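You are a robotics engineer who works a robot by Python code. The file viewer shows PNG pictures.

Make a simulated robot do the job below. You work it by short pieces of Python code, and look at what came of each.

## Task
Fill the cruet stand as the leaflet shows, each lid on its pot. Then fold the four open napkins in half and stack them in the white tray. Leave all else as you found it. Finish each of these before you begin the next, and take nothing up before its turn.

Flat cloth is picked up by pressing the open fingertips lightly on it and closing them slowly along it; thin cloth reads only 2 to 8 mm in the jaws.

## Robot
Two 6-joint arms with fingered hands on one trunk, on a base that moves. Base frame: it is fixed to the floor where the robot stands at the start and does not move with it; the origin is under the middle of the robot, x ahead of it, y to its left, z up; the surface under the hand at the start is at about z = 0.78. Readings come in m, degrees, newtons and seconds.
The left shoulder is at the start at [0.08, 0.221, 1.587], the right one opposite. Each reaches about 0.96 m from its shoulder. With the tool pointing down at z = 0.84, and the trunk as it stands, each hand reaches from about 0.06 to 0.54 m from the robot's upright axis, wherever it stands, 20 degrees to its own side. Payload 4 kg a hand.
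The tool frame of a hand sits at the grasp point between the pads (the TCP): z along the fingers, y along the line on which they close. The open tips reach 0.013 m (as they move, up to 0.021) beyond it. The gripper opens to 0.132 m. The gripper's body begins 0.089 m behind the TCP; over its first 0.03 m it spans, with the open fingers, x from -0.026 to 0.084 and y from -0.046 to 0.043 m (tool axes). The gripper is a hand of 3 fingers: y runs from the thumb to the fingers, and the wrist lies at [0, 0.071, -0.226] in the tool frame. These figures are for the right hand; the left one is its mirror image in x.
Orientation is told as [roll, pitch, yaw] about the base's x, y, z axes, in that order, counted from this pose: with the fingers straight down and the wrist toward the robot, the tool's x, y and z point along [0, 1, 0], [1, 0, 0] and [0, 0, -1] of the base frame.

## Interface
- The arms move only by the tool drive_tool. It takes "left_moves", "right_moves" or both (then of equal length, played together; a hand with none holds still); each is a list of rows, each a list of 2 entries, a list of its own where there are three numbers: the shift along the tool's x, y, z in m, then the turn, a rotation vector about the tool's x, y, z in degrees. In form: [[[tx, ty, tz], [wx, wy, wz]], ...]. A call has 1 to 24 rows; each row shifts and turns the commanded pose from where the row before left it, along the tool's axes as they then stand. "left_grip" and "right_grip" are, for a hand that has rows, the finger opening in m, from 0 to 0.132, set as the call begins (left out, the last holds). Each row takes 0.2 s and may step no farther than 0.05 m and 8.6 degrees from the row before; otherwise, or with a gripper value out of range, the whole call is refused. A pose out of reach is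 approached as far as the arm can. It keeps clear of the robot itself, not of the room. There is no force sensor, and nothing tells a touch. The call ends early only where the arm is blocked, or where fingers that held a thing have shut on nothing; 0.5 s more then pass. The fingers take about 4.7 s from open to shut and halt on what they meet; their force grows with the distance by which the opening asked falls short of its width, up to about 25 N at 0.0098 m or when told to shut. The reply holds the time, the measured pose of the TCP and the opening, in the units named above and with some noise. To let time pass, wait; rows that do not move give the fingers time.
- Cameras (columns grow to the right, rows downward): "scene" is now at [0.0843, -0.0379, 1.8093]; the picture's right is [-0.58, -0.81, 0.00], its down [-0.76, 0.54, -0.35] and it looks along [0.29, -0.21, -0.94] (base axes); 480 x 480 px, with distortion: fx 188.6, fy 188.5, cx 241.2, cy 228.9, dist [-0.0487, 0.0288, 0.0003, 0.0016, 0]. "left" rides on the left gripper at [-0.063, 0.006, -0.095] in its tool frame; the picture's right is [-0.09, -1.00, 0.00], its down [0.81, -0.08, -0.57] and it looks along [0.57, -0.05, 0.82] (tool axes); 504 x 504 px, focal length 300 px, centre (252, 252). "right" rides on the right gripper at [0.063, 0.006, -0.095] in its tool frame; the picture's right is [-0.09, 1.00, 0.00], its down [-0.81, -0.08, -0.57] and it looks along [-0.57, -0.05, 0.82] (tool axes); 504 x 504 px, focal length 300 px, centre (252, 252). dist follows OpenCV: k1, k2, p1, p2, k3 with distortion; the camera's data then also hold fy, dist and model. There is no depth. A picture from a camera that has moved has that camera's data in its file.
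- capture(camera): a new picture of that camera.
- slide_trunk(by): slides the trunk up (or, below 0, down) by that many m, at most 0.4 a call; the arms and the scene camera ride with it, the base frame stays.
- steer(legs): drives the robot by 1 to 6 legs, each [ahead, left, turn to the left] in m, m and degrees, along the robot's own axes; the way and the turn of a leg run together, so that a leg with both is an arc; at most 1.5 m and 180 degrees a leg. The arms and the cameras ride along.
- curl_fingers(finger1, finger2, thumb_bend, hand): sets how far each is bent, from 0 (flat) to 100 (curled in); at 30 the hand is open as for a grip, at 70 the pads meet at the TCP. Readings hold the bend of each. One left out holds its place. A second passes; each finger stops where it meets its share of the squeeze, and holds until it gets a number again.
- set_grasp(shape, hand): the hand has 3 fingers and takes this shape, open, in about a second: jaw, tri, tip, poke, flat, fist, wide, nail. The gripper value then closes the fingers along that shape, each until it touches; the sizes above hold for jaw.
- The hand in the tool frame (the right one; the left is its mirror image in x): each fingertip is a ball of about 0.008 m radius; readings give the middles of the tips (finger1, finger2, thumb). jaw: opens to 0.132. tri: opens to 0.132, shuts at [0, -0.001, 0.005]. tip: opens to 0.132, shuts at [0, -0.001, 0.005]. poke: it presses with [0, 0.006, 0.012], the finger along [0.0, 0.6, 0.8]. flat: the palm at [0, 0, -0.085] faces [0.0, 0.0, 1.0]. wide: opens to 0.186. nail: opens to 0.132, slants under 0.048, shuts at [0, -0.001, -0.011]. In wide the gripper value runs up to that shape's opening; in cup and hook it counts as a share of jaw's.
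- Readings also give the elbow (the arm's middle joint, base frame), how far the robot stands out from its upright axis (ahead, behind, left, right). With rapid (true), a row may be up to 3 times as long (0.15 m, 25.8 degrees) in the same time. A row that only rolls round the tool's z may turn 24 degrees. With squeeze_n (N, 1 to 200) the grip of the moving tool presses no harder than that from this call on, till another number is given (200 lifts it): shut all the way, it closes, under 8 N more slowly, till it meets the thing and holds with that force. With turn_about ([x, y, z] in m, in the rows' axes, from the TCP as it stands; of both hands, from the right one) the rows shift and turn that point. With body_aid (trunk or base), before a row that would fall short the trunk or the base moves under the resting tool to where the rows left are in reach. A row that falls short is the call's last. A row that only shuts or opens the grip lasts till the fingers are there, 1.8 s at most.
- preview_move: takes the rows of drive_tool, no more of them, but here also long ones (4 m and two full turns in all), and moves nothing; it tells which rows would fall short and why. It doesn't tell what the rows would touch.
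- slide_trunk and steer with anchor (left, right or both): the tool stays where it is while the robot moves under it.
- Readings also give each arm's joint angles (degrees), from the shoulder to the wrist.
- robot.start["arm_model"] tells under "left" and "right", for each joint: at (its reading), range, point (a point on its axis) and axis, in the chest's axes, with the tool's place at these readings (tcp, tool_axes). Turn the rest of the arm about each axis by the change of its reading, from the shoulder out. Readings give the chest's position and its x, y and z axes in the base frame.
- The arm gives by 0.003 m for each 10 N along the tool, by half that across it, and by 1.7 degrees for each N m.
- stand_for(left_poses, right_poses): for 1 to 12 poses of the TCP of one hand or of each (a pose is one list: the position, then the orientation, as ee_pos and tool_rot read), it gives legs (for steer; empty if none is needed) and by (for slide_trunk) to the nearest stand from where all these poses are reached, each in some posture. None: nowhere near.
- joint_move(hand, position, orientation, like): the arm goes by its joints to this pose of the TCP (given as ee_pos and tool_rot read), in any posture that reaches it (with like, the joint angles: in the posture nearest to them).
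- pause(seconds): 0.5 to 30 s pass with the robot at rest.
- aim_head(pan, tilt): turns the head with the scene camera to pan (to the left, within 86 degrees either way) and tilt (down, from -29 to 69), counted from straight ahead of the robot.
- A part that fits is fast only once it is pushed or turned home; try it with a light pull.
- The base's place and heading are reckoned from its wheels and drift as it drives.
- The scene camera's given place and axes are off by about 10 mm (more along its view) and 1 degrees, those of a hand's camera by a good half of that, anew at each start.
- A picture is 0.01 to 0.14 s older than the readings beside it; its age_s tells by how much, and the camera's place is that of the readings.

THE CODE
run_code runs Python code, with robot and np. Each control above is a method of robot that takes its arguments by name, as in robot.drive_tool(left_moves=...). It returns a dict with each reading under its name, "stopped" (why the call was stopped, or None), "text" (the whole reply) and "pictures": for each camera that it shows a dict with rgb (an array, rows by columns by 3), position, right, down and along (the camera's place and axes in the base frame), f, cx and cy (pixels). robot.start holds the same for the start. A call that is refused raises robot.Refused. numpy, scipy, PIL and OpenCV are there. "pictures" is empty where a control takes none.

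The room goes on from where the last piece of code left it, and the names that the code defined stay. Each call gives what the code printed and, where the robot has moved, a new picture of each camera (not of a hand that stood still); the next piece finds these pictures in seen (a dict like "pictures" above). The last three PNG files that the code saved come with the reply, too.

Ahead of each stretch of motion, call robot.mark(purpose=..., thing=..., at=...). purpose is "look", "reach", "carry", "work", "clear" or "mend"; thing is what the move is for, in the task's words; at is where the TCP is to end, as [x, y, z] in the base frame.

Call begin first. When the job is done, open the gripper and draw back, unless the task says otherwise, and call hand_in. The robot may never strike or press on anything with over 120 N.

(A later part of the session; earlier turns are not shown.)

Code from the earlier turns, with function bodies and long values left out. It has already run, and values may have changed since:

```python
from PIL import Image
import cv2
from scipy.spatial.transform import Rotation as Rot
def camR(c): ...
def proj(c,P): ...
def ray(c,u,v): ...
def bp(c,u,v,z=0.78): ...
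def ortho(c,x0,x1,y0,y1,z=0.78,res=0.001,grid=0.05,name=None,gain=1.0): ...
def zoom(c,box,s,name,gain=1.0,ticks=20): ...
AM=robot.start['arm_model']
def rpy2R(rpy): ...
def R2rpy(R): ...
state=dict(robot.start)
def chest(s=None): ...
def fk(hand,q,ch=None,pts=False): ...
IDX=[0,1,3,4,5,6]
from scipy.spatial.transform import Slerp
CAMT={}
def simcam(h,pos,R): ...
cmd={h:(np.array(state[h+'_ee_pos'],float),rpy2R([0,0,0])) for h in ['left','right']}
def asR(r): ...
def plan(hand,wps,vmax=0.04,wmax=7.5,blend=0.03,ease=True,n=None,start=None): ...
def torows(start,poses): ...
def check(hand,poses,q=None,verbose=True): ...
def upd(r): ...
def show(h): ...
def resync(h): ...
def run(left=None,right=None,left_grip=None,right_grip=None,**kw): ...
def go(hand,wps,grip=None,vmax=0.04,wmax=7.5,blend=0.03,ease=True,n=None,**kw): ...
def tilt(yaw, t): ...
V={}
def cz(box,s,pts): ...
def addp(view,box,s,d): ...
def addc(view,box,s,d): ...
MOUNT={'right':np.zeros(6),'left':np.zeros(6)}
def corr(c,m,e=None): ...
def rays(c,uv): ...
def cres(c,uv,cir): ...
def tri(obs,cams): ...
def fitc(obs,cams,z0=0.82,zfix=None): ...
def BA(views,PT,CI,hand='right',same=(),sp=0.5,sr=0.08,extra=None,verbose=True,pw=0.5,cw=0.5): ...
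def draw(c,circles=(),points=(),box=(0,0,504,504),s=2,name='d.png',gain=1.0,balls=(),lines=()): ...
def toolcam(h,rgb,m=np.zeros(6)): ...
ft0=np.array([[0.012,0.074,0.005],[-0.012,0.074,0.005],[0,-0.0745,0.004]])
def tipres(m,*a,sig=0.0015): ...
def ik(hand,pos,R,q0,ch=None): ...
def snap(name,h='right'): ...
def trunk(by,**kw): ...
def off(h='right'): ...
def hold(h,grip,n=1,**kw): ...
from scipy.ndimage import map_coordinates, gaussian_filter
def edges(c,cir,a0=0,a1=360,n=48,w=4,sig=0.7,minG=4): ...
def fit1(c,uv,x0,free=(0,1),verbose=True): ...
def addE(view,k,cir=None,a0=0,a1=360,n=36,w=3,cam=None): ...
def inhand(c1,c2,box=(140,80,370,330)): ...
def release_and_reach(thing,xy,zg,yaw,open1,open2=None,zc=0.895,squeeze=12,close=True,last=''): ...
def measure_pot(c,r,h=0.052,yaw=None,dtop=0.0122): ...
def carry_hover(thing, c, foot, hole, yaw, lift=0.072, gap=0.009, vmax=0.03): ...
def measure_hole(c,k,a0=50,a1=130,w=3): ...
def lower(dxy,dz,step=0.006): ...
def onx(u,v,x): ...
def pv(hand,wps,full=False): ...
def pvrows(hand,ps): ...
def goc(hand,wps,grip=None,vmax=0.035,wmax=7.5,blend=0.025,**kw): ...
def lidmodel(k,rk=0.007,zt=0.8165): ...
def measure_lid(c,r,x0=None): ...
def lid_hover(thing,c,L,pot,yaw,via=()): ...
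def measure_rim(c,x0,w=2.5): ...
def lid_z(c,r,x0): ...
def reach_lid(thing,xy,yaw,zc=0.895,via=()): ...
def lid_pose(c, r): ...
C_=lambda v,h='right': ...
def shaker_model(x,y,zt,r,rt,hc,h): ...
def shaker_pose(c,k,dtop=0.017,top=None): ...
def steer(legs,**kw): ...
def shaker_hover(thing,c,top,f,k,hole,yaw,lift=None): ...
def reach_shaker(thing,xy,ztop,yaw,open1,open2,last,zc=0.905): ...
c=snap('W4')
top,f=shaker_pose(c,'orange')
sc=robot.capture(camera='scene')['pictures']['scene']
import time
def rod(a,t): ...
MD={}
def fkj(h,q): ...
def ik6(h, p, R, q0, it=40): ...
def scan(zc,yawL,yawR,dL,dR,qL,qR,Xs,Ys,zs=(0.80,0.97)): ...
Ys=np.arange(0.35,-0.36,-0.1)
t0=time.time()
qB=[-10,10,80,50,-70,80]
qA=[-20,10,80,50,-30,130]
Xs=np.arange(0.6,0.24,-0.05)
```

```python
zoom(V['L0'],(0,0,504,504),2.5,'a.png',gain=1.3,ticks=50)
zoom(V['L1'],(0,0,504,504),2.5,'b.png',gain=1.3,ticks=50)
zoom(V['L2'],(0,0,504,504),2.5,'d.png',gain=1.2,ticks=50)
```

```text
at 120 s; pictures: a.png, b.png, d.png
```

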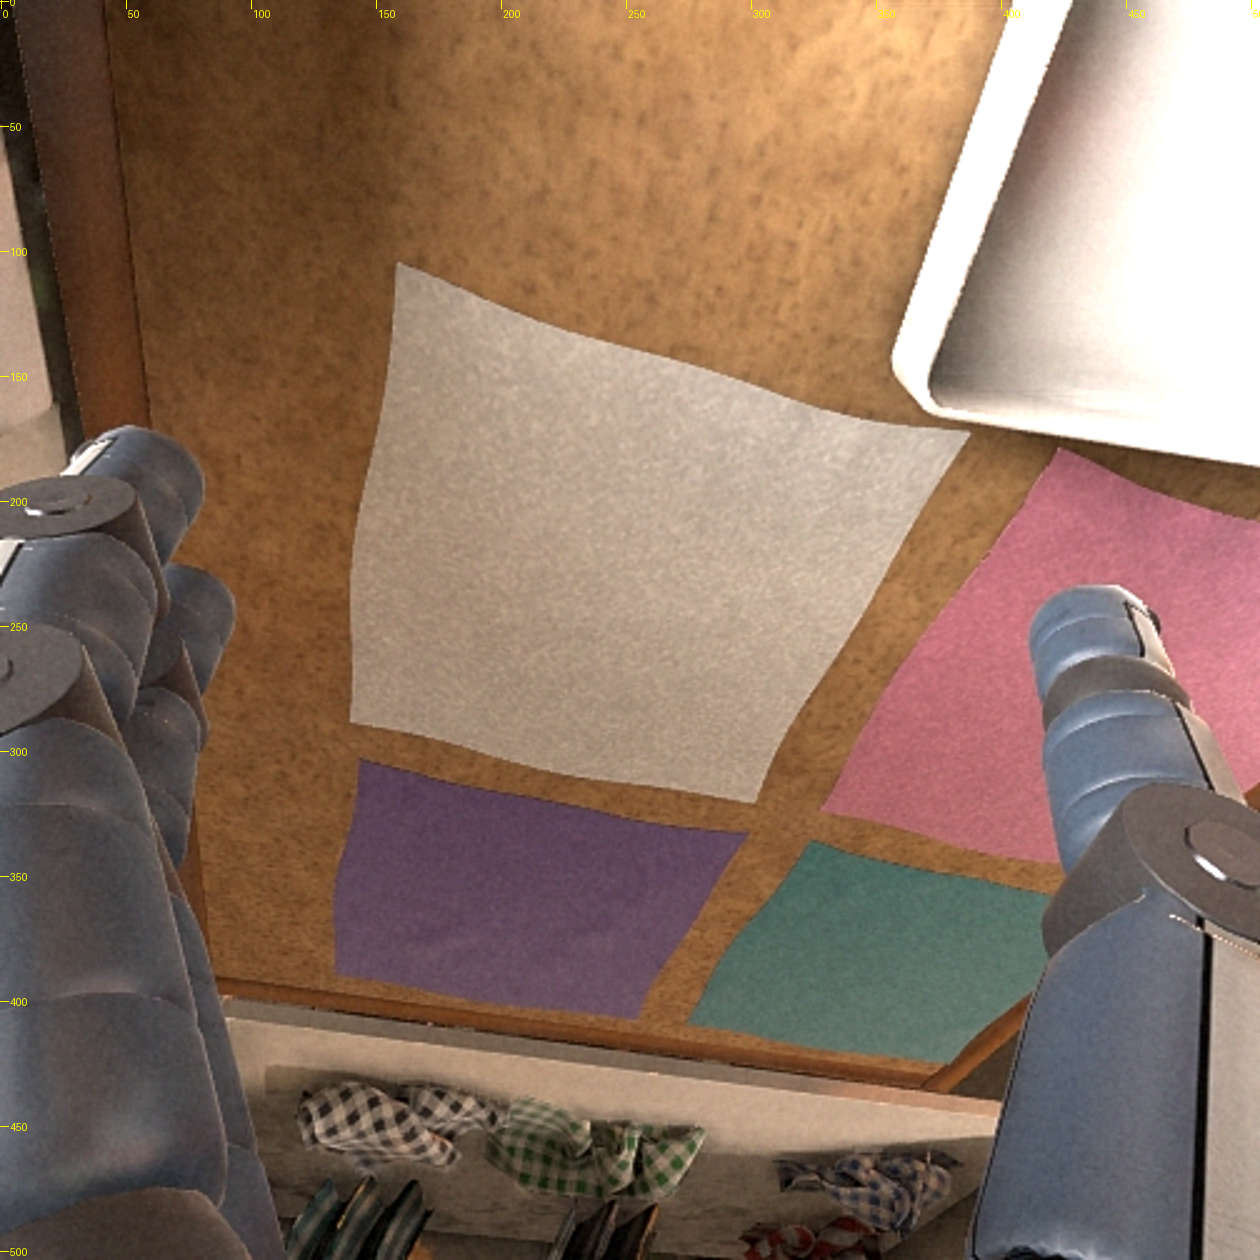

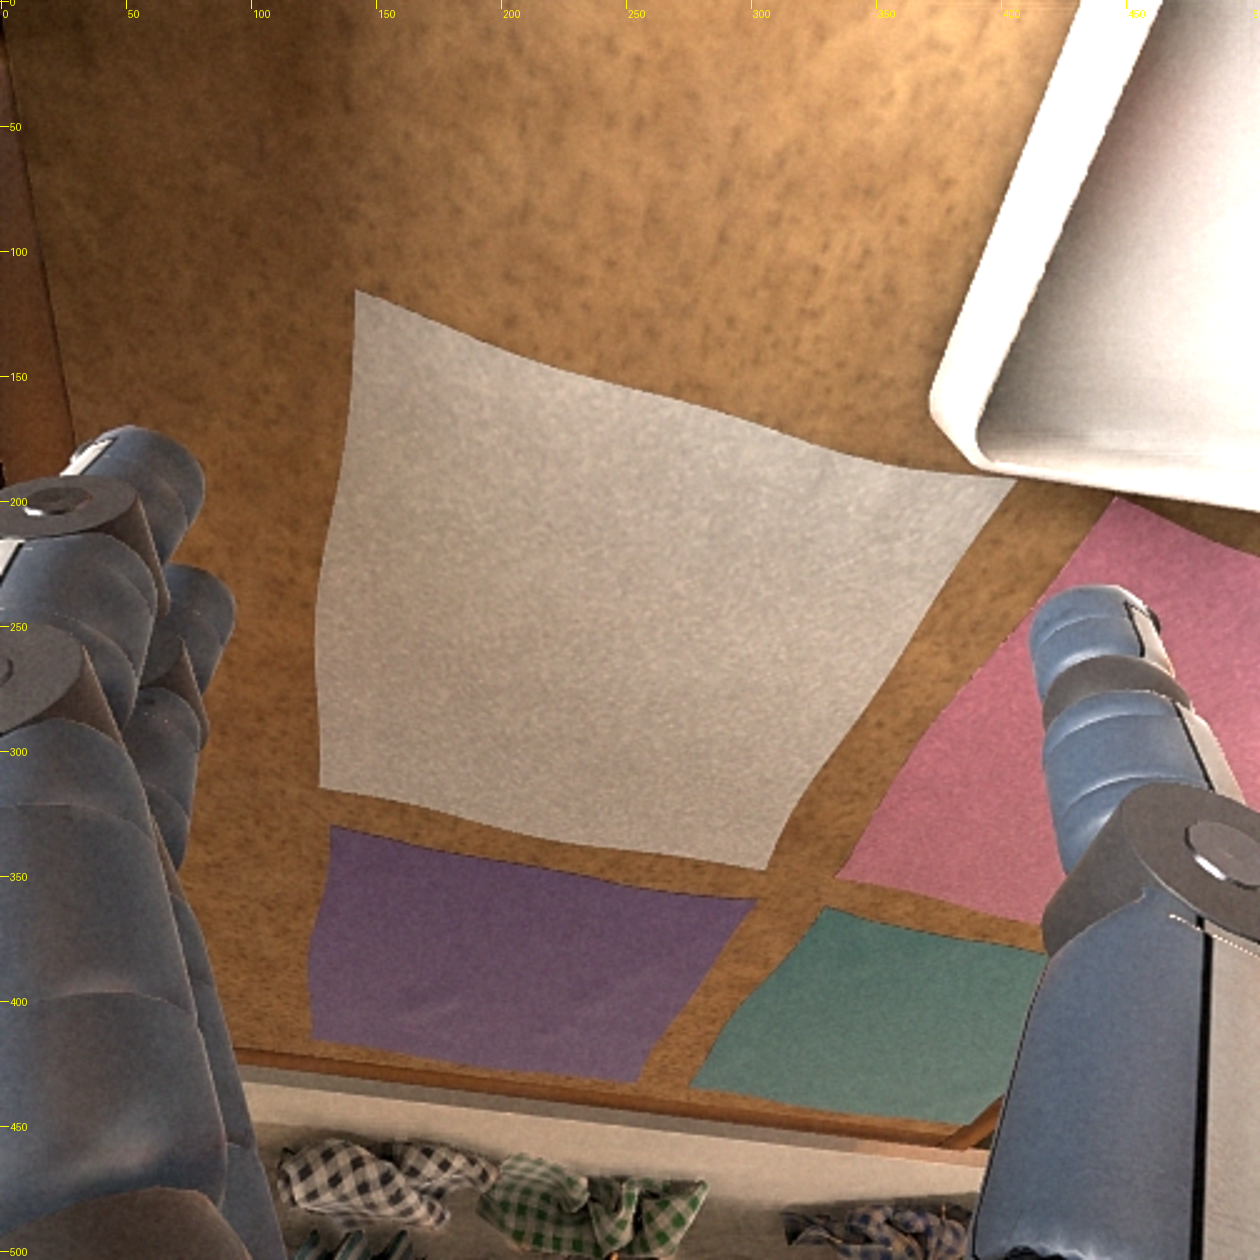

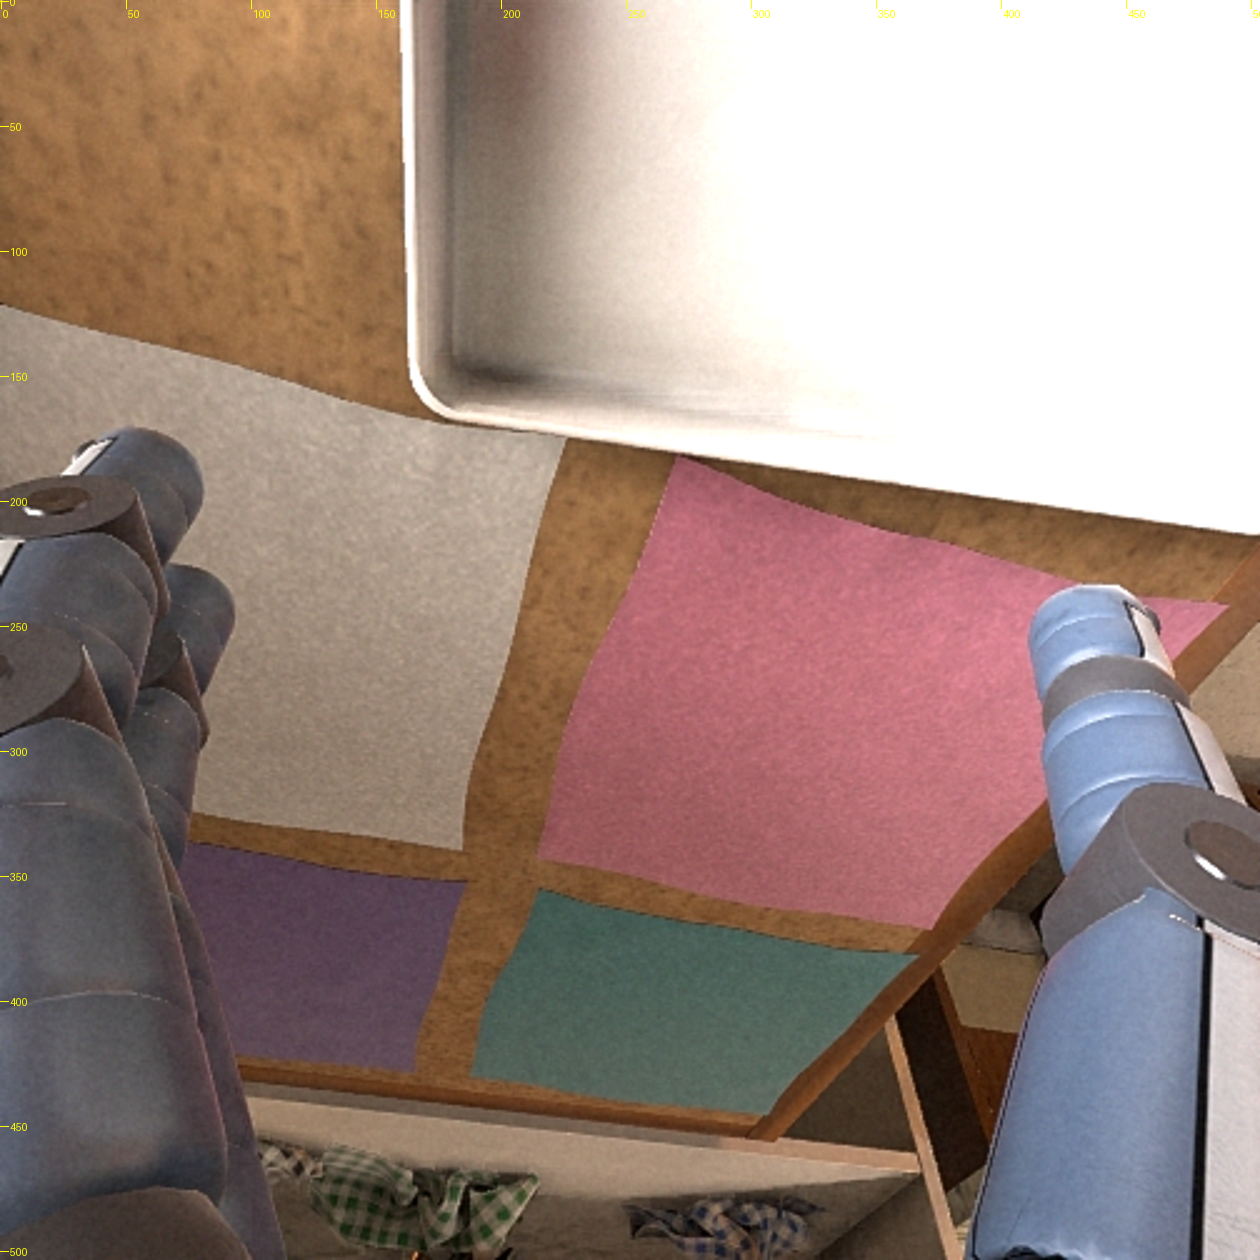

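```python
for v in ('L0','L1'):
    if 'shifted' not in V[v]:
        V[v]=dict(V[v]); V[v]['position']=V[v]['position']+[0.0025,0,0]; V[v]['shifted']=1
PTL={}
def addL(view,d,s=2.5,box=(0,0)):
    for k,p in d.items(): PTL.setdefault(k,[]).append((view,)+cz(box,s,[p])[0])
addL('L0',dict(wFR=(398,262),wNR=(970,433),wNL=(755,802),wFL=(351,721),uFR=(360,758),uNR=(750,833),uNL=(638,1018),uFL=(335,973),pFR=(1060,448),pFL=(821,809),tFR=(811,840),tFL=(687,1022),tNL=(950,1063)))
addL('L1',dict(wFR=(356,289),wNR=(1018,480),wNL=(765,870),wFL=(320,787),uFR=(331,825),uNR=(758,900),uNL=(637,1082),uFL=(312,1038),pFR=(1118,496),pFL=(836,877),tFR=(824,906),tFL=(690,1086),tNL=(967,1125)))
addL('L2',dict(wNL=(462,850),uNR=(467,882),uNL=(415,1071),pFR=(679,455),pFL=(538,857),tFR=(538,888),tFL=(471,1074),tNL=(767,1114)))
CAMT['left']=(np.array([-0.0633,0.006,-0.095]),CAMT['left'][1])
SILL=[(0,cz((0,0),2.5,[(132,426),(170,440),(196,465),(205,495),(195,525)])),(1,cz((0,0),2.5,[(195,567),(222,582),(235,612),(229,640)])),(2,cz((0,0),2.5,[(1095,585),(1058,595),(1035,618),(1029,645)]))]
ftL=ft0*[-1,1,1]
def tipresL(m,*a,sig=0.0012):
    c=toolcam('left',None,m); r=[]
    for i,uv in SILL:
        d=rays(c,np.array(uv)); d/=np.linalg.norm(d,axis=1)[:,None]
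        r+=list(np.linalg.norm(np.cross(d,ftL[i]-c['position']),axis=1)-0.008)
    return np.array(r)/sig
def exL(m,cams,pts,cs): return np.r_[tipresL(m),(np.mean([p[2] for p in pts.values()])-0.791)/0.003]
mL,camsL,ptsL,_=BA(['L0','L1','L2'],PTL,{},hand='left',same=[list(PTL)],extra=exL,sp=0.7,sr=0.1)
MOUNT['left']=mL; print(tipresL(mL,sig=0.001).round(1),toolcam('left',None,mL)['position'])
ZT=float(np.mean([p[2] for p in ptsL.values()]))
for k,u in dict(pNL=(932,929),pNR=(1230,605),tNR=(918,955)).items(): ptsL[k]=bp(camsL['L2'],u[0]/2.5,u[1]/2.5,ZT)
NAP={n:np.array([ptsL[k+s][:2] for s in ('FR','FL','NL','NR')]) for n,k in dict(pink='p',teal='t',white='w',purple='u').items()}
for n,q in NAP.items():
    far=(q[0]+q[1])/2; near=(q[2]+q[3])/2
    print(n,q.round(3).tolist(),'sides',np.linalg.norm(q-np.roll(q,-1,0),axis=1).round(3),'ctr',q.mean(0).round(4),'dir',np.degrees(np.arctan2(*(far-near)[::-1])).round(1))
```

```text
rms 0.46 mount [-0.74 -1.17 -2.66 -0.76 -0.03 -0.14] sd [0.91 0.73 1.01 0.24 0.26 0.23]
[[ 0.2  -0.01 -0.32  0.01  0.02 -0.01]
 [ 0.3   0.12  0.3   0.01  0.05 -0.03]
 [-0.53  0.05 -0.21 -0.06 -0.08  0.04]]
wFR [ 0.6563 -0.0567  0.7815]
wNR [ 0.4113 -0.0115  0.7815]
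wNL [0.4594 0.2356 0.7815]
wFL [0.7036 0.1893 0.7815]
uFR [0.702  0.2193 0.7815]
uNR [0.4574 0.2649 0.7815]
uNL [0.5054 0.51   0.7815]
uFL [0.7488 0.4623 0.7815]
pFR [ 0.3694 -0.0086  0.7815]
pFL [0.4168 0.238  0.7815]
tFR [0.4163 0.2674 0.7815]
tFL [0.463  0.5123 0.7815]
tNL [0.2183 0.5624 0.7815]
[ 0.2 -0.4 -0.3  0.   0.6  0.6  0.2 -0.4 -0.4 -0.  -0.7 -0.5  0.2] [-0.0657  0.007  -0.0965]
pink [[0.369, -0.009], [0.417, 0.238], [0.171, 0.286], [0.124, 0.037]] sides [0.251 0.251 0.254 0.25 ] ctr [0.2702 0.1381] dir -10.8
teal [[0.416, 0.267], [0.463, 0.512], [0.218, 0.562], [0.17, 0.316]] sides [0.249 0.25  0.251 0.251] ctr [0.317  0.4145] dir -11.3
white [[0.656, -0.057], [0.704, 0.189], [0.459, 0.236], [0.411, -0.011]] sides [0.25  0.249 0.252 0.249] ctr [0.5577 0.0892] dir -10.6
purple [[0.702, 0.219], [0.749, 0.462], [0.505, 0.51], [0.457, 0.265]] sides [0.248 0.248 0.25  0.249] ctr [0.6034 0.3641] dir -10.8
at 120 s; pictures: none, as the robot has not moved
```

```python
def patch(c,x0,x1,y0,y1,z,res=0.001):
    xs=np.arange(x1,x0,-res); ys=np.arange(y1,y0,-res); X,Y=np.meshgrid(xs,ys,indexing='ij')
    uv=(proj(c,np.stack([X.ravel(),Y.ravel(),np.full(X.size,z)],1))-0.5).reshape(*X.shape,2).astype(np.float32)
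    g=cv2.remap(c['rgb'].astype(np.float32).mean(2),uv[...,0],uv[...,1],cv2.INTER_LINEAR); g=np.log(g+10)
    return gaussian_filter(g,1)-gaussian_filter(g,5)
def sweep(c1,c2,box,zs):
    o=[]
    for z in zs:
        a=patch(c1,*box,z); b=patch(c2,*box,z); o.append(np.corrcoef(a.ravel(),b.ravel())[0,1])
    i=int(np.argmax(o)); return round(float(zs[i]),4),round(o[i],2)
zs=np.arange(0.772,0.80,0.0005)
print(sweep(C_('0'),C_('C'),(0.405,0.445,-0.68,-0.62),zs),sweep(C_('0'),C_('J'),(0.39,0.44,-0.72,-0.66),zs),sweep(C_('S0'),C_('0'),(0.32,0.42,-0.77,-0.735),zs),sweep(C_('S0'),C_('Q1'),(0.28,0.36,-0.775,-0.74),zs),sweep(C_('M'),C_('E'),(0.12,0.2,-0.745,-0.70),zs))
print('left',sweep(camsL['L0'],camsL['L2'],(0.47,0.54,-0.17,-0.07),zs),sweep(camsL['L1'],camsL['L2'],(0.47,0.54,-0.17,-0.07),zs),sweep(camsL['L0'],camsL['L1'],(0.5,0.72,-0.16,-0.09),zs))
for z in (0.82,):
    ortho(camsL['L2'],0.1,0.5,-0.25,0.1,z=z,res=0.0008,grid=0.05,name='a.png')
    ortho(C_('T3'),0.0,0.35,-0.5,-0.2,z=z,res=0.0007,grid=0.05,name='b.png')
for z in (0.80,0.81,0.82,0.83,0.84):
    print(z,'L0',[bp(camsL['L0'],u/2.5,v/2.5,z)[:2].round(3).tolist() for u,v in [(1000,424),(1260,468)]],'L1',[bp(camsL['L1'],u/2.5,v/2.5,z)[:2].round(3).tolist() for u,v in [(1020,478),(1260,513)]],'L2',[bp(camsL['L2'],u/2.5,v/2.5,z)[:2].round(3).tolist() for u,v in [(568,437),(1260,535),(401,0),(408,350)]],'L1far',[bp(camsL['L1'],u/2.5,v/2.5,z)[:2].round(3).tolist() for u,v in [(1163,0),(985,420)]])
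```

```text
(0.781, np.float64(0.94)) (0.781, np.float64(0.94)) (0.781, np.float64(0.2)) (0.782, np.float64(0.2)) (0.7835, np.float64(0.29))
left (0.7805, np.float64(0.01)) (0.78, np.float64(-0.02)) (0.7925, np.float64(-0.04))
0.8 L0 [[0.41, -0.022], [0.292, -0.014]] L1 [[0.422, -0.02], [0.328, -0.015]] L2 [[0.41, -0.019], [0.149, -0.005], [0.458, -0.131], [0.463, -0.043]] L1far [[0.438, -0.15], [0.442, -0.039]]
0.81 L0 [[0.416, -0.026], [0.302, -0.018]] L1 [[0.428, -0.024], [0.338, -0.019]] L2 [[0.41, -0.023], [0.159, -0.01], [0.456, -0.131], [0.461, -0.047]] L1far [[0.443, -0.149], [0.447, -0.043]]
0.82 L0 [[0.421, -0.029], [0.311, -0.021]] L1 [[0.434, -0.028], [0.348, -0.023]] L2 [[0.409, -0.027], [0.169, -0.014], [0.453, -0.13], [0.458, -0.05]] L1far [[0.449, -0.148], [0.453, -0.046]]
0.83 L0 [[0.426, -0.032], [0.321, -0.025]] L1 [[0.44, -0.032], [0.358, -0.028]] L2 [[0.409, -0.031], [0.179, -0.019], [0.451, -0.13], [0.455, -0.053]] L1far [[0.454, -0.146], [0.458, -0.049]]
0.84 L0 [[0.432, -0.035], [0.33, -0.028]] L1 [[0.446, -0.036], [0.367, -0.032]] L2 [[0.408, -0.035], [0.19, -0.024], [0.449, -0.129], [0.453, -0.056]] L1far [[0.459, -0.145], [0.463, -0.052]]
at 120 s; pictures: a.png, b.png
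```

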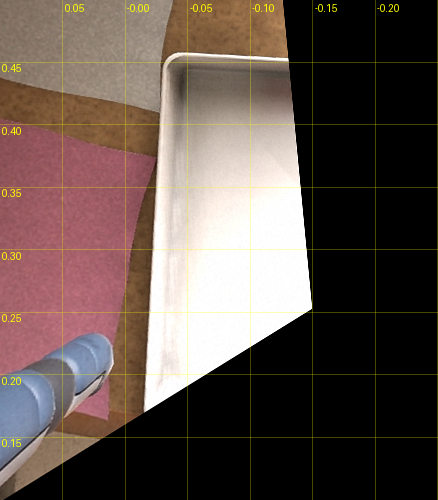

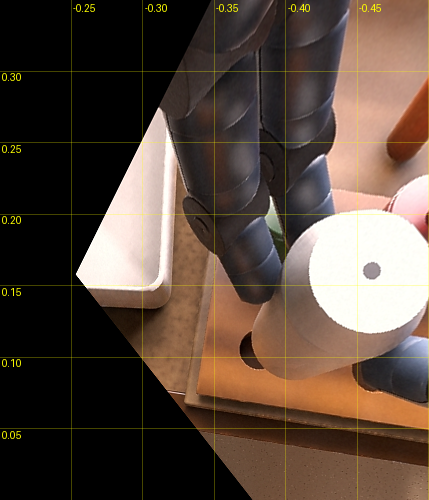

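```python
SEP=0.09
def pair(c,phi,z,tau=0,sep=None,tt=0.6):
    s=SEP if sep is None else sep; u=np.array([np.cos(np.radians(phi)),np.sin(np.radians(phi)),0]); c=np.array([c[0],c[1],z])
    T=Rot.from_rotvec(u*np.radians(tau)).as_matrix(); th=Rot.from_rotvec([np.radians(-tt),0,0]).as_matrix()
    return {'left':(c+s*u,T@rpy2R([0,0,90+phi])@th),'right':(c-s*u,T@rpy2R([0,0,-90+phi])@th)}
# check the sense of tt: thumb side must go down
Rt=pair((0,0),0,0)['right'][1]; print('thumb z',(Rt@[0,-0.03,0])[2],'tau+ -> finger dir',pair((0,0),0,0,tau=20)['right'][1][:,2])
def margin(base,zc,poses):
    Rb=Rot.from_euler('z',base[2],degrees=True).as_matrix(); o=np.array([base[0],base[1],zc]); worst=1e9; info=None; Q=[]
    for pp in poses:
        for h in pp:
            q,e,Pp=ik6(h,Rb.T@(pp[h][0]-o),Rb.T@pp[h][1],qB,it=25); Q.append(q.round())
            mg=min(q[2]-25,115-abs(q[4]),abs(q[4])-15,(q[1]+22)*1.5,100-abs(q[0])) if e<1 else -10-e
            if mg<worst: worst=mg; info=(h,q.round())
    return worst,info,Q
TC=np.array([0.302,-0.17]); TPHI=-3.0
vT=np.array([-np.sin(np.radians(TPHI)),np.cos(np.radians(TPHI))])
trayposes=[pair(TC+vT*0.05,TPHI,0.97),pair(TC-vT*0.06,TPHI,0.805,tau=15),pair(TC-vT*0.08,TPHI,0.88)]
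pinkposes=[pair(NAP['pink'].mean(0),-10.8,0.793),pair(NAP['pink'].mean(0),-10.8,0.97)]
res=[]
for bx in (-0.168,-0.12,-0.08):
    for by in (-0.002,-0.06,-0.12):
        for zc in (1.5,1.46,1.42):
            res.append((margin((bx,by,0),zc,trayposes+pinkposes)[:2],bx,by,zc))
for r_ in sorted(res,key=lambda r:-r[0][0])[:8]: print(r_)
print([r_ for r_ in res if r_[1]==-0.168 and r_[2]==-0.002])
```

```text
thumb z -0.00031415352348737374 tau+ -> finger dir [ 0.      0.3322 -0.9432]
((np.float64(-6.244898567757817), ('right', array([  9., -26., 116.,  39., -94.,  85.]))), -0.08, -0.06, 1.5)
((np.float64(-22.60706635338458), ('left', array([-49.,  54.,  16.,  25., -41., 119.]))), -0.08, -0.002, 1.46)
((np.float64(-23.581463186708785), ('left', array([   4.,    8.,  106.,   44., -115.,   95.]))), -0.12, -0.06, 1.46)
((np.float64(-24.579216833136254), ('left', array([  12.,    7.,  100.,   41., -115.,   84.]))), -0.12, -0.12, 1.5)
((np.float64(-26.375360753624765), ('left', array([  -5.,    4.,  117.,   45., -115.,  107.]))), -0.08, -0.002, 1.42)
((np.float64(-31.087109628995503), ('left', array([   4.,    2.,  113.,   44., -115.,   96.]))), -0.08, -0.06, 1.46)
((np.float64(-34.096179181628656), ('left', array([-46.,  59.,  16.,  25., -44., 117.]))), -0.12, -0.002, 1.42)
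((np.float64(-35.50523446559728), ('left', array([  13.,    1.,  107.,   41., -115.,   84.]))), -0.08, -0.12, 1.5)
[((np.float64(-312.48380310672906), ('left', array([-40.,  48.,  31.,  33., -51., 114.]))), -0.168, -0.002, 1.5), ((np.float64(-88.78955546967643), ('left', array([-43.,  60.,  16.,  20., -43., 120.]))), -0.168, -0.002, 1.46), ((np.float64(-57.228300642636015), ('left', array([-43.,  64.,  16.,  24., -44., 116.]))), -0.168, -0.002, 1.42)]
at 120 s; pictures: none, as the robot has not moved
```

```python
def pair(c,phi,z,tau=0,sep=None,tt=0.6,far='left'):
    s=SEP if sep is None else sep; u=np.array([np.cos(np.radians(phi)),np.sin(np.radians(phi)),0]); c=np.array([c[0],c[1],z])
    if far!='left': s=-s
    T=Rot.from_rotvec(u*np.radians(tau)).as_matrix(); th=Rot.from_rotvec([np.radians(-tt),0,0]).as_matrix()
    return {'left':(c+s*u,T@rpy2R([0,0,90+phi])@th),'right':(c-s*u,T@rpy2R([0,0,-90+phi])@th)}
# closed-form margins: wrist centre from the tool pose, planar arm
def aik(h,p,R):
    sg=1 if h=='left' else -1
    w=p+R@[0,0.071,-0.226]; d=w-[0.0757,0.0023+sg*0.2208,0]; r=np.hypot(d[0],d[1]); D=np.hypot(r,d[2]); L1,L2=0.3775,0.3442
    if D>L1+L2-0.002: return None,(D-L1-L2)
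    az=np.arctan2(d[1],d[0]); el=np.arctan2(-d[2],r)
    a1=el+np.arccos((L1**2+D**2-L2**2)/(2*L1*D)); bend=np.pi-np.arccos((L1**2+L2**2-D**2)/(2*L1*L2)); a2=a1-bend
    hd=np.array([np.cos(az),np.sin(az),0]); e=np.array([0.0757,sg*0.2208,0])+L1*(hd*np.cos(a1)-[0,0,np.sin(a1)])
    a2-=np.radians(6.3); fa=hd*np.cos(a2)-[0,0,np.sin(a2)]; ax=R@[0,-0.643,0.766]
    return dict(az=np.degrees(az),bend=np.degrees(bend),wrist=np.degrees(np.arccos(fa@ax)),elbow=e),0
p_,R_,_,Pp=fkj('right',np.array([24.3,-14.5,93.9,-37.1,-94.7,-67.1])); print(aik('right',p_,R_),Pp[2])
def marg(b,poses):
    Rb=Rot.from_euler('z',b[2],degrees=True).as_matrix(); o=np.array([b[0],b[1],b[3]]); W=(1e9,)
    for i,pp in enumerate(poses):
        for h in pp:
            a,e=aik(h,Rb.T@(pp[h][0]-o),Rb.T@pp[h][1])
            if a is None: m=(-15-e*300,i,h,'reach')
            else:
                el=a['elbow']; body=max(el[0]-0.01,abs(el[1])-0.15)*300
                m=min([(a['bend']-14,i,h,'bend'),(115-a['wrist'],i,h,'wrist'),(a['wrist']-12,i,h,'sing'),(body,i,h,'body'),(62-abs(a['az']),i,h,'az')])
            W=min(W,m)
    return W
edge=lambda y:0.10+0.19*y
from scipy.optimize import differential_evolution as DE
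def best(poses,hb=(-25,15),zb=(1.36,1.586),bb=((-0.3,0.08),(-0.3,0.27))):
    f=lambda b:-marg(b,poses)[0]+max(0,b[0]-(edge(b[1])-0.10))*1000
    r=DE(f,[*bb,hb,zb],seed=1,popsize=8,maxiter=25,tol=1e-3,polish=False); return r.x.round(3),marg(r.x,poses)
for far in ('left','right'):
    tp=[pair(TC+vT*0.05,TPHI,0.95,far=far),pair(TC-vT*0.06,TPHI,0.805,far=far),pair(TC-vT*0.08,TPHI,0.87,far=far)]
    pk=lambda n:[pair(NAP[n].mean(0),-10.8,0.793,far=far),pair(NAP[n].mean(0)-[0,0.04],-10.8,0.95,far=far)]
    print(far,'tray+pink',best(tp+pk('pink')),'tray+white',best(tp+pk('white')))
    print('  purple',best(pk('purple')),'teal',best(pk('teal')))
```

```text
({'az': np.float64(-24.26341605004274), 'bend': np.float64(82.11964440475276), 'wrist': np.float64(94.93114517779065), 'elbow': array([ 0.0243, -0.1976, -0.3733])}, 0) [ 0.0247 -0.1957 -0.3721]
left tray+pink (array([-0.119, -0.011,  0.5  ,  1.443]), (np.float64(6.038099546009647), 4, 'left', 'wrist')) tray+white (array([ -0.008,  -0.026, -14.449,   1.466]), (np.float64(14.014860305872006), 2, 'right', 'wrist'))
  purple (array([  0.049,   0.269, -13.678,   1.47 ]), (np.float64(15.713217343045969), 1, 'left', 'wrist')) teal (array([-0.092,  0.268, 13.071,  1.511]), (np.float64(17.387468748204057), 1, 'left', 'wrist'))
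right tray+pink (array([ -0.145,   0.064, -17.249,   1.471]), (np.float64(15.757201526083472), 3, 'left', 'body')) tray+white (array([-0.035, -0.083,  8.778,  1.363]), (np.float64(-4.901981639640994), 4, 'left', 'wrist'))
  purple (array([ 0.048,  0.268, 14.145,  1.465]), (np.float64(12.21172074229169), 1, 'left', 'wrist')) teal (array([-0.002,  0.27 ,  7.784,  1.563]), (np.float64(25.500444908808078), 1, 'left', 'wrist'))
at 120 s; pictures: none, as the robot has not moved
```

```python
tp=[pair(TC+vT*0.05,TPHI,0.95),pair(TC-vT*0.06,TPHI,0.805),pair(TC-vT*0.08,TPHI,0.87)]
pk=lambda n,zl=0.945,dy=0.07:[pair(NAP[n].mean(0),-10.8,0.793),pair(NAP[n].mean(0)-[0,dy],-10.8,zl)]
def f(b): return -min(marg([*b[:3],b[3]],tp+pk('pink'))[0],marg([*b[:3],b[4]],tp+pk('white'))[0])+max(0,b[0]-(edge(b[1])-0.11))*1000
r=DE(f,[(-0.15,0.02),(-0.15,0.12),(-25,10),(1.38,1.586),(1.36,1.55)],seed=2,popsize=10,maxiter=40,polish=False); b=r.x
print(b.round(3),marg([*b[:3],b[3]],tp+pk('pink')),marg([*b[:3],b[4]],tp+pk('white')))
for st in [(-0.06,-0.02,-10),(-0.04,-0.02,-11),(-0.08,-0.02,-6),(-0.168,-0.002,0)]:
    for zc in (1.536,1.5,1.47,1.44,1.41):
        print(st,zc,[ (round(m_[0]),)+m_[1:] for m_ in (marg([*st,zc],tp),marg([*st,zc],pk('pink')),marg([*st,zc],pk('white')))])
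```

```text
[ -0.064   0.106 -24.809   1.48    1.447] (np.float64(-2.429469252656702), 3, 'right', 'az') (np.float64(-2.2578199171350484), 3, 'left', 'bend')
(-0.06, -0.02, -10) 1.536 [(12, 1, 'left', 'bend'), (-8, 0, 'right', 'az'), (-38, 0, 'left', 'reach')]
(-0.06, -0.02, -10) 1.5 [(17, 2, 'right', 'wrist'), (-8, 0, 'right', 'az'), (-31, 0, 'left', 'reach')]
(-0.06, -0.02, -10) 1.47 [(13, 2, 'right', 'wrist'), (-8, 0, 'right', 'az'), (-25, 0, 'left', 'reach')]
(-0.06, -0.02, -10) 1.44 [(9, 2, 'right', 'wrist'), (-8, 0, 'right', 'az'), (-20, 0, 'left', 'reach')]
(-0.06, -0.02, -10) 1.41 [(6, 2, 'right', 'wrist'), (-8, 0, 'right', 'az'), (-15, 0, 'left', 'reach')]
(-0.04, -0.02, -11) 1.536 [(18, 2, 'right', 'body'), (-11, 0, 'right', 'az'), (-32, 0, 'left', 'reach')]
(-0.04, -0.02, -11) 1.5 [(17, 2, 'right', 'wrist'), (-11, 0, 'right', 'az'), (-25, 0, 'left', 'reach')]
(-0.04, -0.02, -11) 1.47 [(13, 2, 'right', 'wrist'), (-11, 0, 'right', 'az'), (-20, 0, 'left', 'reach')]
(-0.04, -0.02, -11) 1.44 [(9, 2, 'right', 'wrist'), (-11, 0, 'right', 'az'), (-5, 0, 'left', 'bend')]
(-0.04, -0.02, -11) 1.41 [(6, 2, 'right', 'wrist'), (-11, 0, 'right', 'az'), (13, 0, 'left', 'bend')]
(-0.08, -0.02, -6) 1.536 [(-16, 1, 'left', 'reach'), (-3, 0, 'right', 'az'), (-46, 0, 'left', 'reach')]
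(-0.08, -0.02, -6) 1.5 [(15, 1, 'left', 'bend'), (-3, 0, 'right', 'az'), (-39, 0, 'left', 'reach')]
(-0.08, -0.02, -6) 1.47 [(13, 2, 'right', 'wrist'), (-3, 0, 'right', 'az'), (-34, 0, 'left', 'reach')]
(-0.08, -0.02, -6) 1.44 [(9, 2, 'right', 'wrist'), (-3, 0, 'right', 'az'), (-29, 0, 'left', 'reach')]
(-0.08, -0.02, -6) 1.41 [(5, 2, 'right', 'wrist'), (-3, 0, 'right', 'az'), (-24, 0, 'left', 'reach')]
(-0.168, -0.002, 0) 1.536 [(-38, 1, 'left', 'reach'), (12, 0, 'right', 'az'), (-73, 0, 'left', 'reach')]
(-0.168, -0.002, 0) 1.5 [(-32, 1, 'left', 'reach'), (12, 0, 'right', 'az'), (-67, 0, 'left', 'reach')]
(-0.168, -0.002, 0) 1.47 [(-26, 1, 'left', 'reach'), (12, 0, 'right', 'az'), (-62, 0, 'left', 'reach')]
(-0.168, -0.002, 0) 1.44 [(-21, 1, 'left', 'reach'), (11, 1, 'left', 'wrist'), (-58, 0, 'left', 'reach')]
(-0.168, -0.002, 0) 1.41 [(-16, 1, 'left', 'reach'), (7, 1, 'left', 'wrist'), (-54, 0, 'left', 'reach')]
at 120 s; pictures: none, as the robot has not moved
```

```python
def tochest(p,R):
    cp,cR=chest(); return cR.T@(p-cp),cR.T@R
def qof(h): return np.array(state[h+'_joint angles'],float)[IDX]
def jpath(h,start,end,qguess=qB,qs=None,N=40):
    q0,e0,_=ik6(h,*tochest(*start),qof(h) if qs is None else qs); q1,e1,_=ik6(h,*tochest(*end),qguess); assert max(e0,e1)<1,(e0,e1)
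    cp,cR=chest(); out=[]
    for s in np.linspace(0,1,N)[1:]:
        p,R,_,_=fkj(h,q0+(q1-q0)*s); out.append((cR@p+cp,cR@R))
    out[-1]=end; print(h,q0.round(),q1.round())
    return out
def resample(start,D,n=None,vmax=0.04,wmax=7.5):
    D=[start]+list(D); cs_=[0]
    for i in range(1,len(D)): cs_.append(cs_[-1]+1e-9+max(np.linalg.norm(D[i][0]-D[i-1][0])/vmax,np.degrees(Rot.from_matrix(D[i][1]@D[i-1][1].T).magnitude())/wmax))
    cs_=np.array(cs_); T=cs_[-1]; n=n or int(np.ceil(T+1)); w=np.ones(n)
    if n>=3: w[0]=0.6; w[-1]=0.4
    s=np.cumsum(w)/w.sum()*T; Pp=np.array([d[0] for d in D]); sl=Slerp(cs_,Rot.from_matrix([d[1] for d in D]))
    return [(np.array([np.interp(x,cs_,Pp[:,k]) for k in range(3)]),sl(min(x,T)).as_matrix()) for x in s]
def pv2(L,Rr,verbose=True):
    n=max(len(L),len(Rr)); L=list(L)+[L[-1]]*(n-len(L)); Rr=list(Rr)+[Rr[-1]]*(n-len(Rr))
    idx=range(n) if n<=24 else np.linspace(0,n-1,24).round().astype(int)
    t=robot.preview_move(left_moves=torows(cmd['left'],[L[i] for i in idx]),right_moves=torows(cmd['right'],[Rr[i] for i in idx]))['text']
    ok=t.startswith('every row')
    if not ok and verbose: print(t)
    return ok
H=pair(NAP['pink'].mean(0),-10.8,0.86)
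up=(cmd['right'][0]+[0.0,0.012,0.07],cmd['right'][1])
D=jpath('right',up,H['right'])
print(np.array([np.r_[d[0],R2rpy(d[1])] for d in D[::4]]).round(2))
DL=jpath('left',cmd['left'],H['left'])
print(np.array([np.r_[d[0],R2rpy(d[1])] for d in DL[::4]]).round(2))
```

```text
right [  22.  -17.  107.  -38. -105.  -72.] [-50.   5.  78.  24. -50. 140.]
[[  0.13  -0.37   0.9   -3.62  -1.96  43.53]
 [  0.21  -0.35   0.9  -15.52 -12.3   37.36]
 [  0.27  -0.31   0.9  -22.32 -25.29  29.86]
 [  0.32  -0.27   0.9  -22.2  -38.65  18.37]
 [  0.35  -0.22   0.91 -12.18 -48.9   -1.38]
 [  0.36  -0.16   0.91   6.5  -51.04 -29.47]
 [  0.35  -0.1    0.9   21.08 -43.42 -54.52]
 [  0.33  -0.04   0.88  24.7  -30.37 -71.13]
 [  0.28   0.04   0.87  19.57 -16.4  -83.27]
 [  0.22   0.12   0.86   7.89  -4.71 -94.74]]
left [ -26.   48.   24.   18. -109.   27.] [ -4.  16.  64.  39. -86.  78.]
[[ 0.39 -0.05  0.95  0.28 -0.25  2.02]
 [ 0.4  -0.03  0.93  0.48 -1.82  9.78]
 [ 0.4  -0.01  0.92  0.46 -3.07 17.69]
 [ 0.4   0.01  0.91  0.29 -3.97 25.72]
 [ 0.4   0.03  0.9   0.02 -4.48 33.85]
 [ 0.4   0.05  0.89 -0.27 -4.61 42.06]
 [ 0.39  0.07  0.88 -0.51 -4.34 50.32]
 [ 0.38  0.09  0.87 -0.64 -3.7  58.59]
 [ 0.38  0.1   0.86 -0.58 -2.7  66.85]
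 [ 0.36  0.11  0.86 -0.27 -1.37 75.09]]
at 120 s; pictures: none, as the robot has not moved
```

```python
p=cmd['right'][0]
Rr=plan('right',[((p[0]+0.003,p[1]+0.004,0.91),(0,-2,43)),((0.16,-0.21,0.905),(0,-13,0)),((0.185,-0.02,0.89),(0,-9,-55)),H['right']],vmax=0.04,wmax=7.5,blend=0.03)
Ll=plan('left',[H['left']],n=len(Rr)-8)
Ll=[cmd['left']]*3+Ll+[Ll[-1]]*5
check('right',Rr); check('left',Ll); assert pv2(Ll,Rr)
robot.mark(purpose='clear',thing='orange shaker',at=[float(v) for v in Rr[2][0]])
run(right=Rr[:3])
c=snap('X0'); Image.fromarray(c['rgb']).resize((1008,1008),Image.BICUBIC).save('a.png')
robot.mark(purpose='reach',thing='pink napkin',at=[float(v) for v in H['left'][0][:2]]+[0.795])
run(left=Ll[3:],right=Rr[3:],left_grip=0.042)
cl=snap('Y0L','left'); cr=snap('Y0R','right')
ortho(cl,0.05,0.5,-0.1,0.4,z=0.7815,res=0.0006,grid=0.05,name='b.png',gain=1.1)
```

```text
right n 22 err 19.1 jump 14 min [ -50.  -19.    0.   78.  -37. -115.  -71.] max [ 25.   5.   0. 109.  33. -50. 140.] end [-50.   5.   0.  78.  24. -50. 140.]
left n 22 err 0.0 jump 7 min [ -26.   16.    0.   24.   18. -110.   27.] max [ -4.  48.   0.  64.  39. -86.  78.] end [ -4.  16.   0.  64.  39. -86.  78.]
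right hand would fall short: row 5, 6, 7, 8, 9, 10, 11, 12 (row 5: joint 5 at its end (1 is at the shoulder); short by 0.027 m and 7.0 degrees; another posture of the arm reaches the last pose; with body_aid the robot looks for a place from which the rows are in reach)
left fingertips at the last pose, as now bent (base frame): [[0.382, 0.193, 0.857], [0.358, 0.197, 0.857], [0.342, 0.049, 0.857]]
right fingertips at the last pose, as now bent (base frame): [[0.188, 0.124, 0.856], [0.164, 0.129, 0.856], [0.187, 0.185, 0.856]]
Traceback (most recent call last):
  File "code69", line 6, in <module>
    check('right',Rr); check('left',Ll); assert pv2(Ll,Rr)
                                                ~~~^^^^^^^
AssertionError
at 120 s; pictures: scene
```

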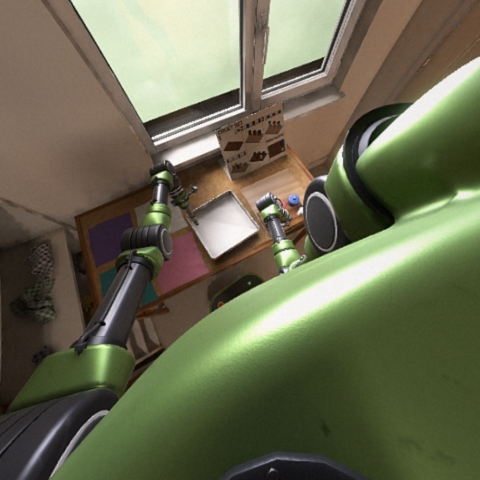

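```python
p=cmd['right'][0]
Rr=plan('right',[((p[0]+0.003,p[1]+0.004,0.91),(0,-3,43)),((0.165,-0.29,0.91),(0,-20,18)),((0.19,-0.17,0.905),(0,-27,-15)),((0.19,-0.02,0.89),(0,-14,-60)),H['right']],vmax=0.04,wmax=7.5,blend=0.03)
Ll=plan('left',[H['left']],n=len(Rr)-8)
Ll=[cmd['left']]*3+Ll+[Ll[-1]]*5
check('right',Rr); assert pv2(Ll,Rr)
robot.mark(purpose='clear',thing='orange shaker',at=[float(v) for v in Rr[2][0]])
run(right=Rr[:3])
c=snap('X0'); Image.fromarray(c['rgb']).resize((1008,1008),Image.BICUBIC).save('a.png')
robot.mark(purpose='reach',thing='pink napkin',at=[float(v) for v in H['left'][0][:2]]+[0.795])
run(left=Ll[3:],right=Rr[3:],left_grip=0.042)
cl=snap('Y0L','left'); cr=snap('Y0R','right')
ortho(cl,0.05,0.5,-0.1,0.4,z=0.7815,res=0.0006,grid=0.05,name='b.png',gain=1.1)
```

```text
right n 23 err 0.0 jump 15 min [ -50.  -21.    0.   78.  -36. -109.  -71.] max [ 25.   5.   0. 112.  29. -50. 140.] end [-50.   5.   0.  78.  24. -50. 140.]
right t 121.0 pos [ 0.1248 -0.3554  0.91  ] rot [-0.9, -7.6, 36.2] w 0.0433 dev mm [-1.  -0.3  0. ] deg [-0.2 -0.  -0. ] q [23.5, -17.4, 0.0, 109.9, -29.4, -107.0, -64.4]
left t 126.3 pos [0.3568 0.1229 0.8615] rot [0.1, -0.4, 79.3] w 0.0417 dev mm [-1.8  1.6  1.5] deg [-0.2  0.1  0.1] q [-3.9, 14.5, 0.0, 65.9, 39.2, -87.0, 78.6]
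right t 126.3 pos [0.1815 0.1557 0.86  ] rot [-0.1, -0.5, -100.9] w 0.0433 dev mm [-0.3  0.7  0. ] deg [ 0.1  0.1 -0.1] q [-49.9, 4.6, 0.0, 78.5, 23.9, -49.8, 140.8]
at 126 s; pictures: scene, right, left, a.png, b.png
```

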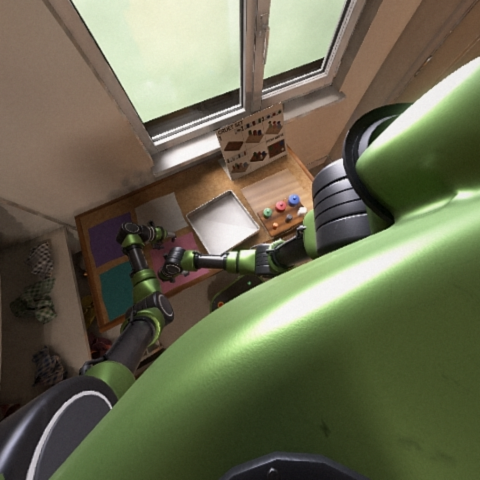

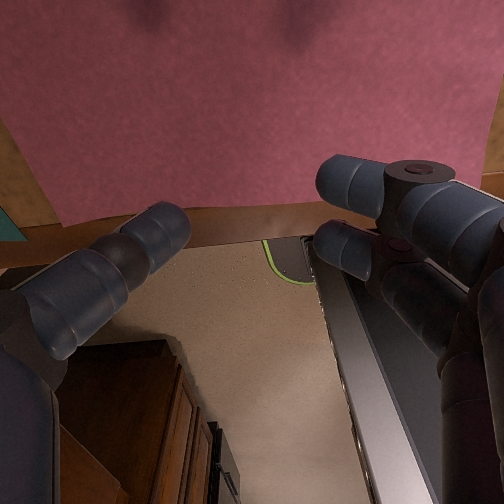

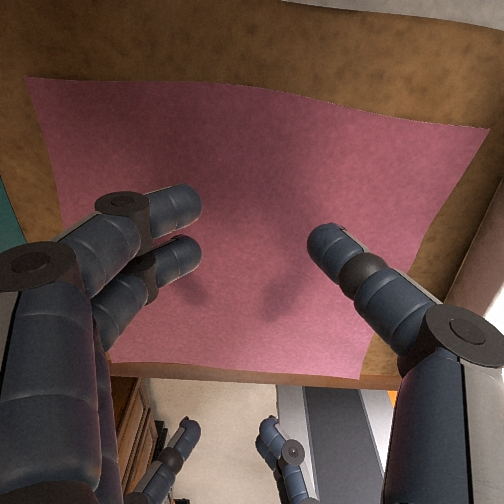

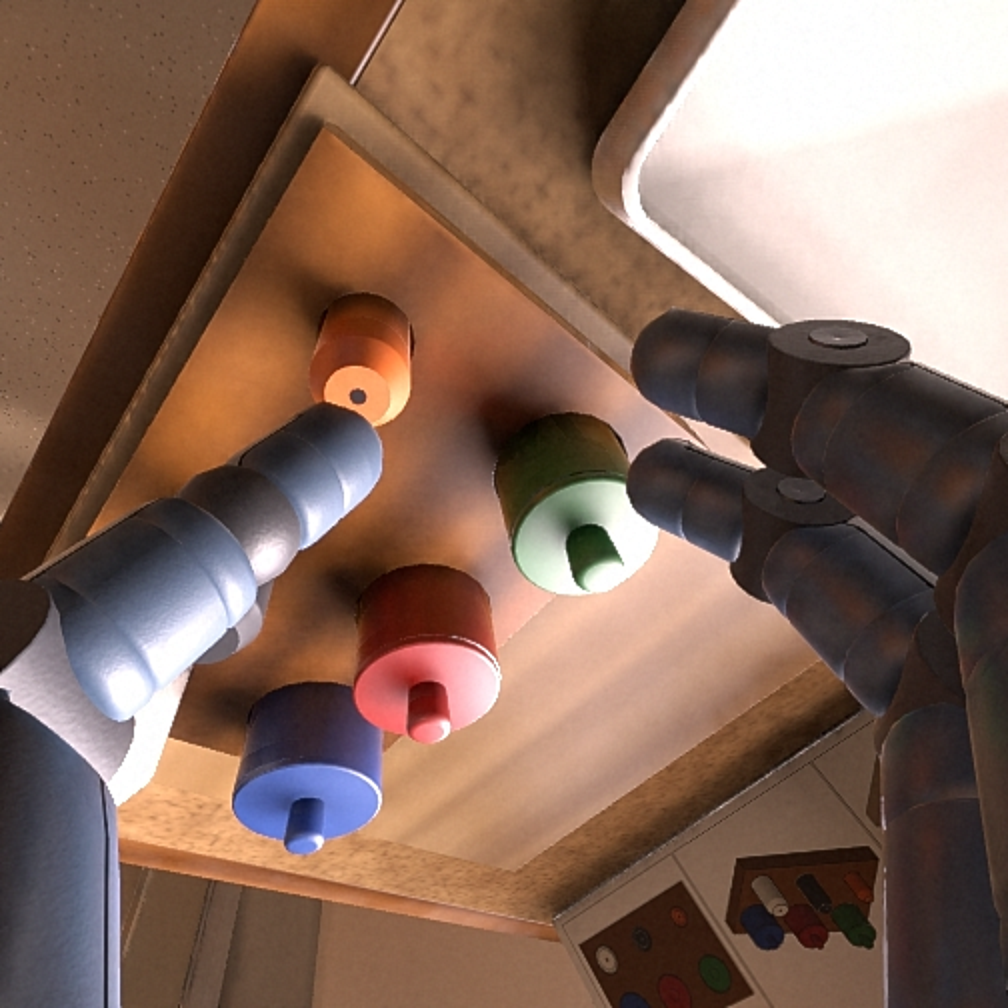

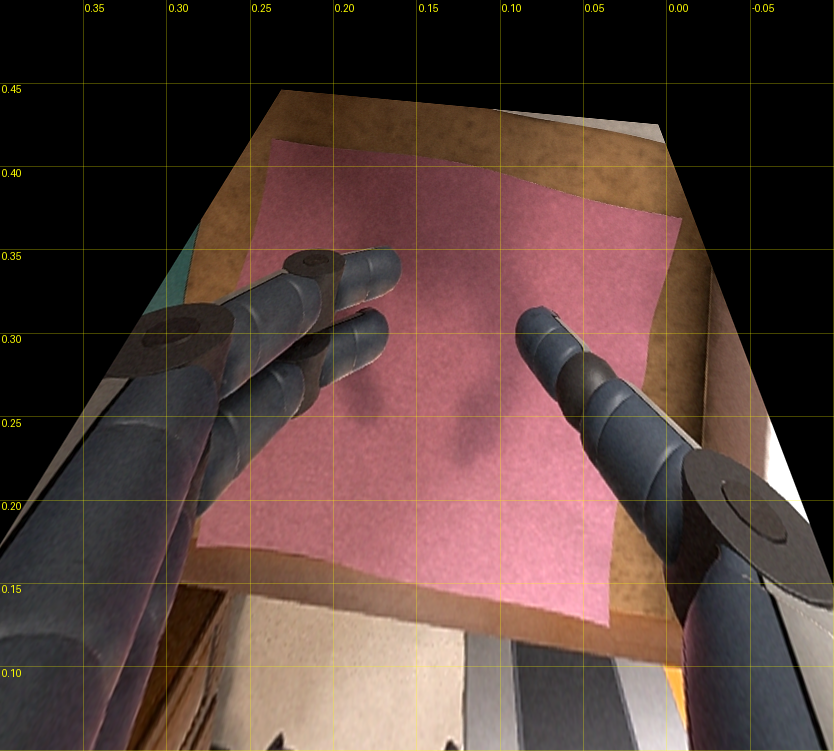

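```python
q=np.array([bp(cl,u,v,0.7818)[:2] for u,v in [(490.5,128.5),(27,75.5),(109.5,362.5),(360,379.5)]]); print(q,NAP['pink'],np.linalg.norm(q-np.roll(q,-1,0),axis=1))
print('NL by right cam',bp(cr,63,226.5,0.7818))
print('cabinet floor',[bp(cr,u,v,0.0)[:2].round(2) for u,v in [(165,340),(75,346),(212,422),(221,428)]])
print('base corner',[[bp(cr,u,v,z)[:2].round(2) for u,v in [(264,240),(275,275),(312,284)]] for z in (0.1,0.2,0.3)])
sc=seen['scene']; V['SC4']=dict(sc)
ortho(sc,-0.8,0.8,-0.4,1.4,z=0.0,res=0.002,grid=0.2,name='o1.png',gain=1.5)
zoom(cr,(0,230,504,504),2.4,'a.png',gain=2.0,ticks=50)
```

```text
[[ 0.3693 -0.009 ]
 [ 0.417   0.2347]
 [ 0.173   0.2842]
 [ 0.124   0.0334]] [[ 0.3694 -0.0086]
 [ 0.4168  0.238 ]
 [ 0.1709  0.2862]
 [ 0.1237  0.0368]] [0.2483 0.249  0.2555 0.249 ]
NL by right cam [0.1702 0.283  0.7818]
cabinet floor [array([-0.8 ,  0.87]), array([-0.71,  1.31]), array([-1.62,  0.93]), array([-1.71,  0.9 ])]
base corner [[array([-0.31,  0.25]), array([-0.47,  0.25]), array([-0.55,  0.12])], [array([-0.24,  0.24]), array([-0.38,  0.23]), array([-0.46,  0.13])], [array([-0.18,  0.22]), array([-0.3 ,  0.22]), array([-0.36,  0.13])]]
at 126 s; pictures: o1.png, a.png
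```

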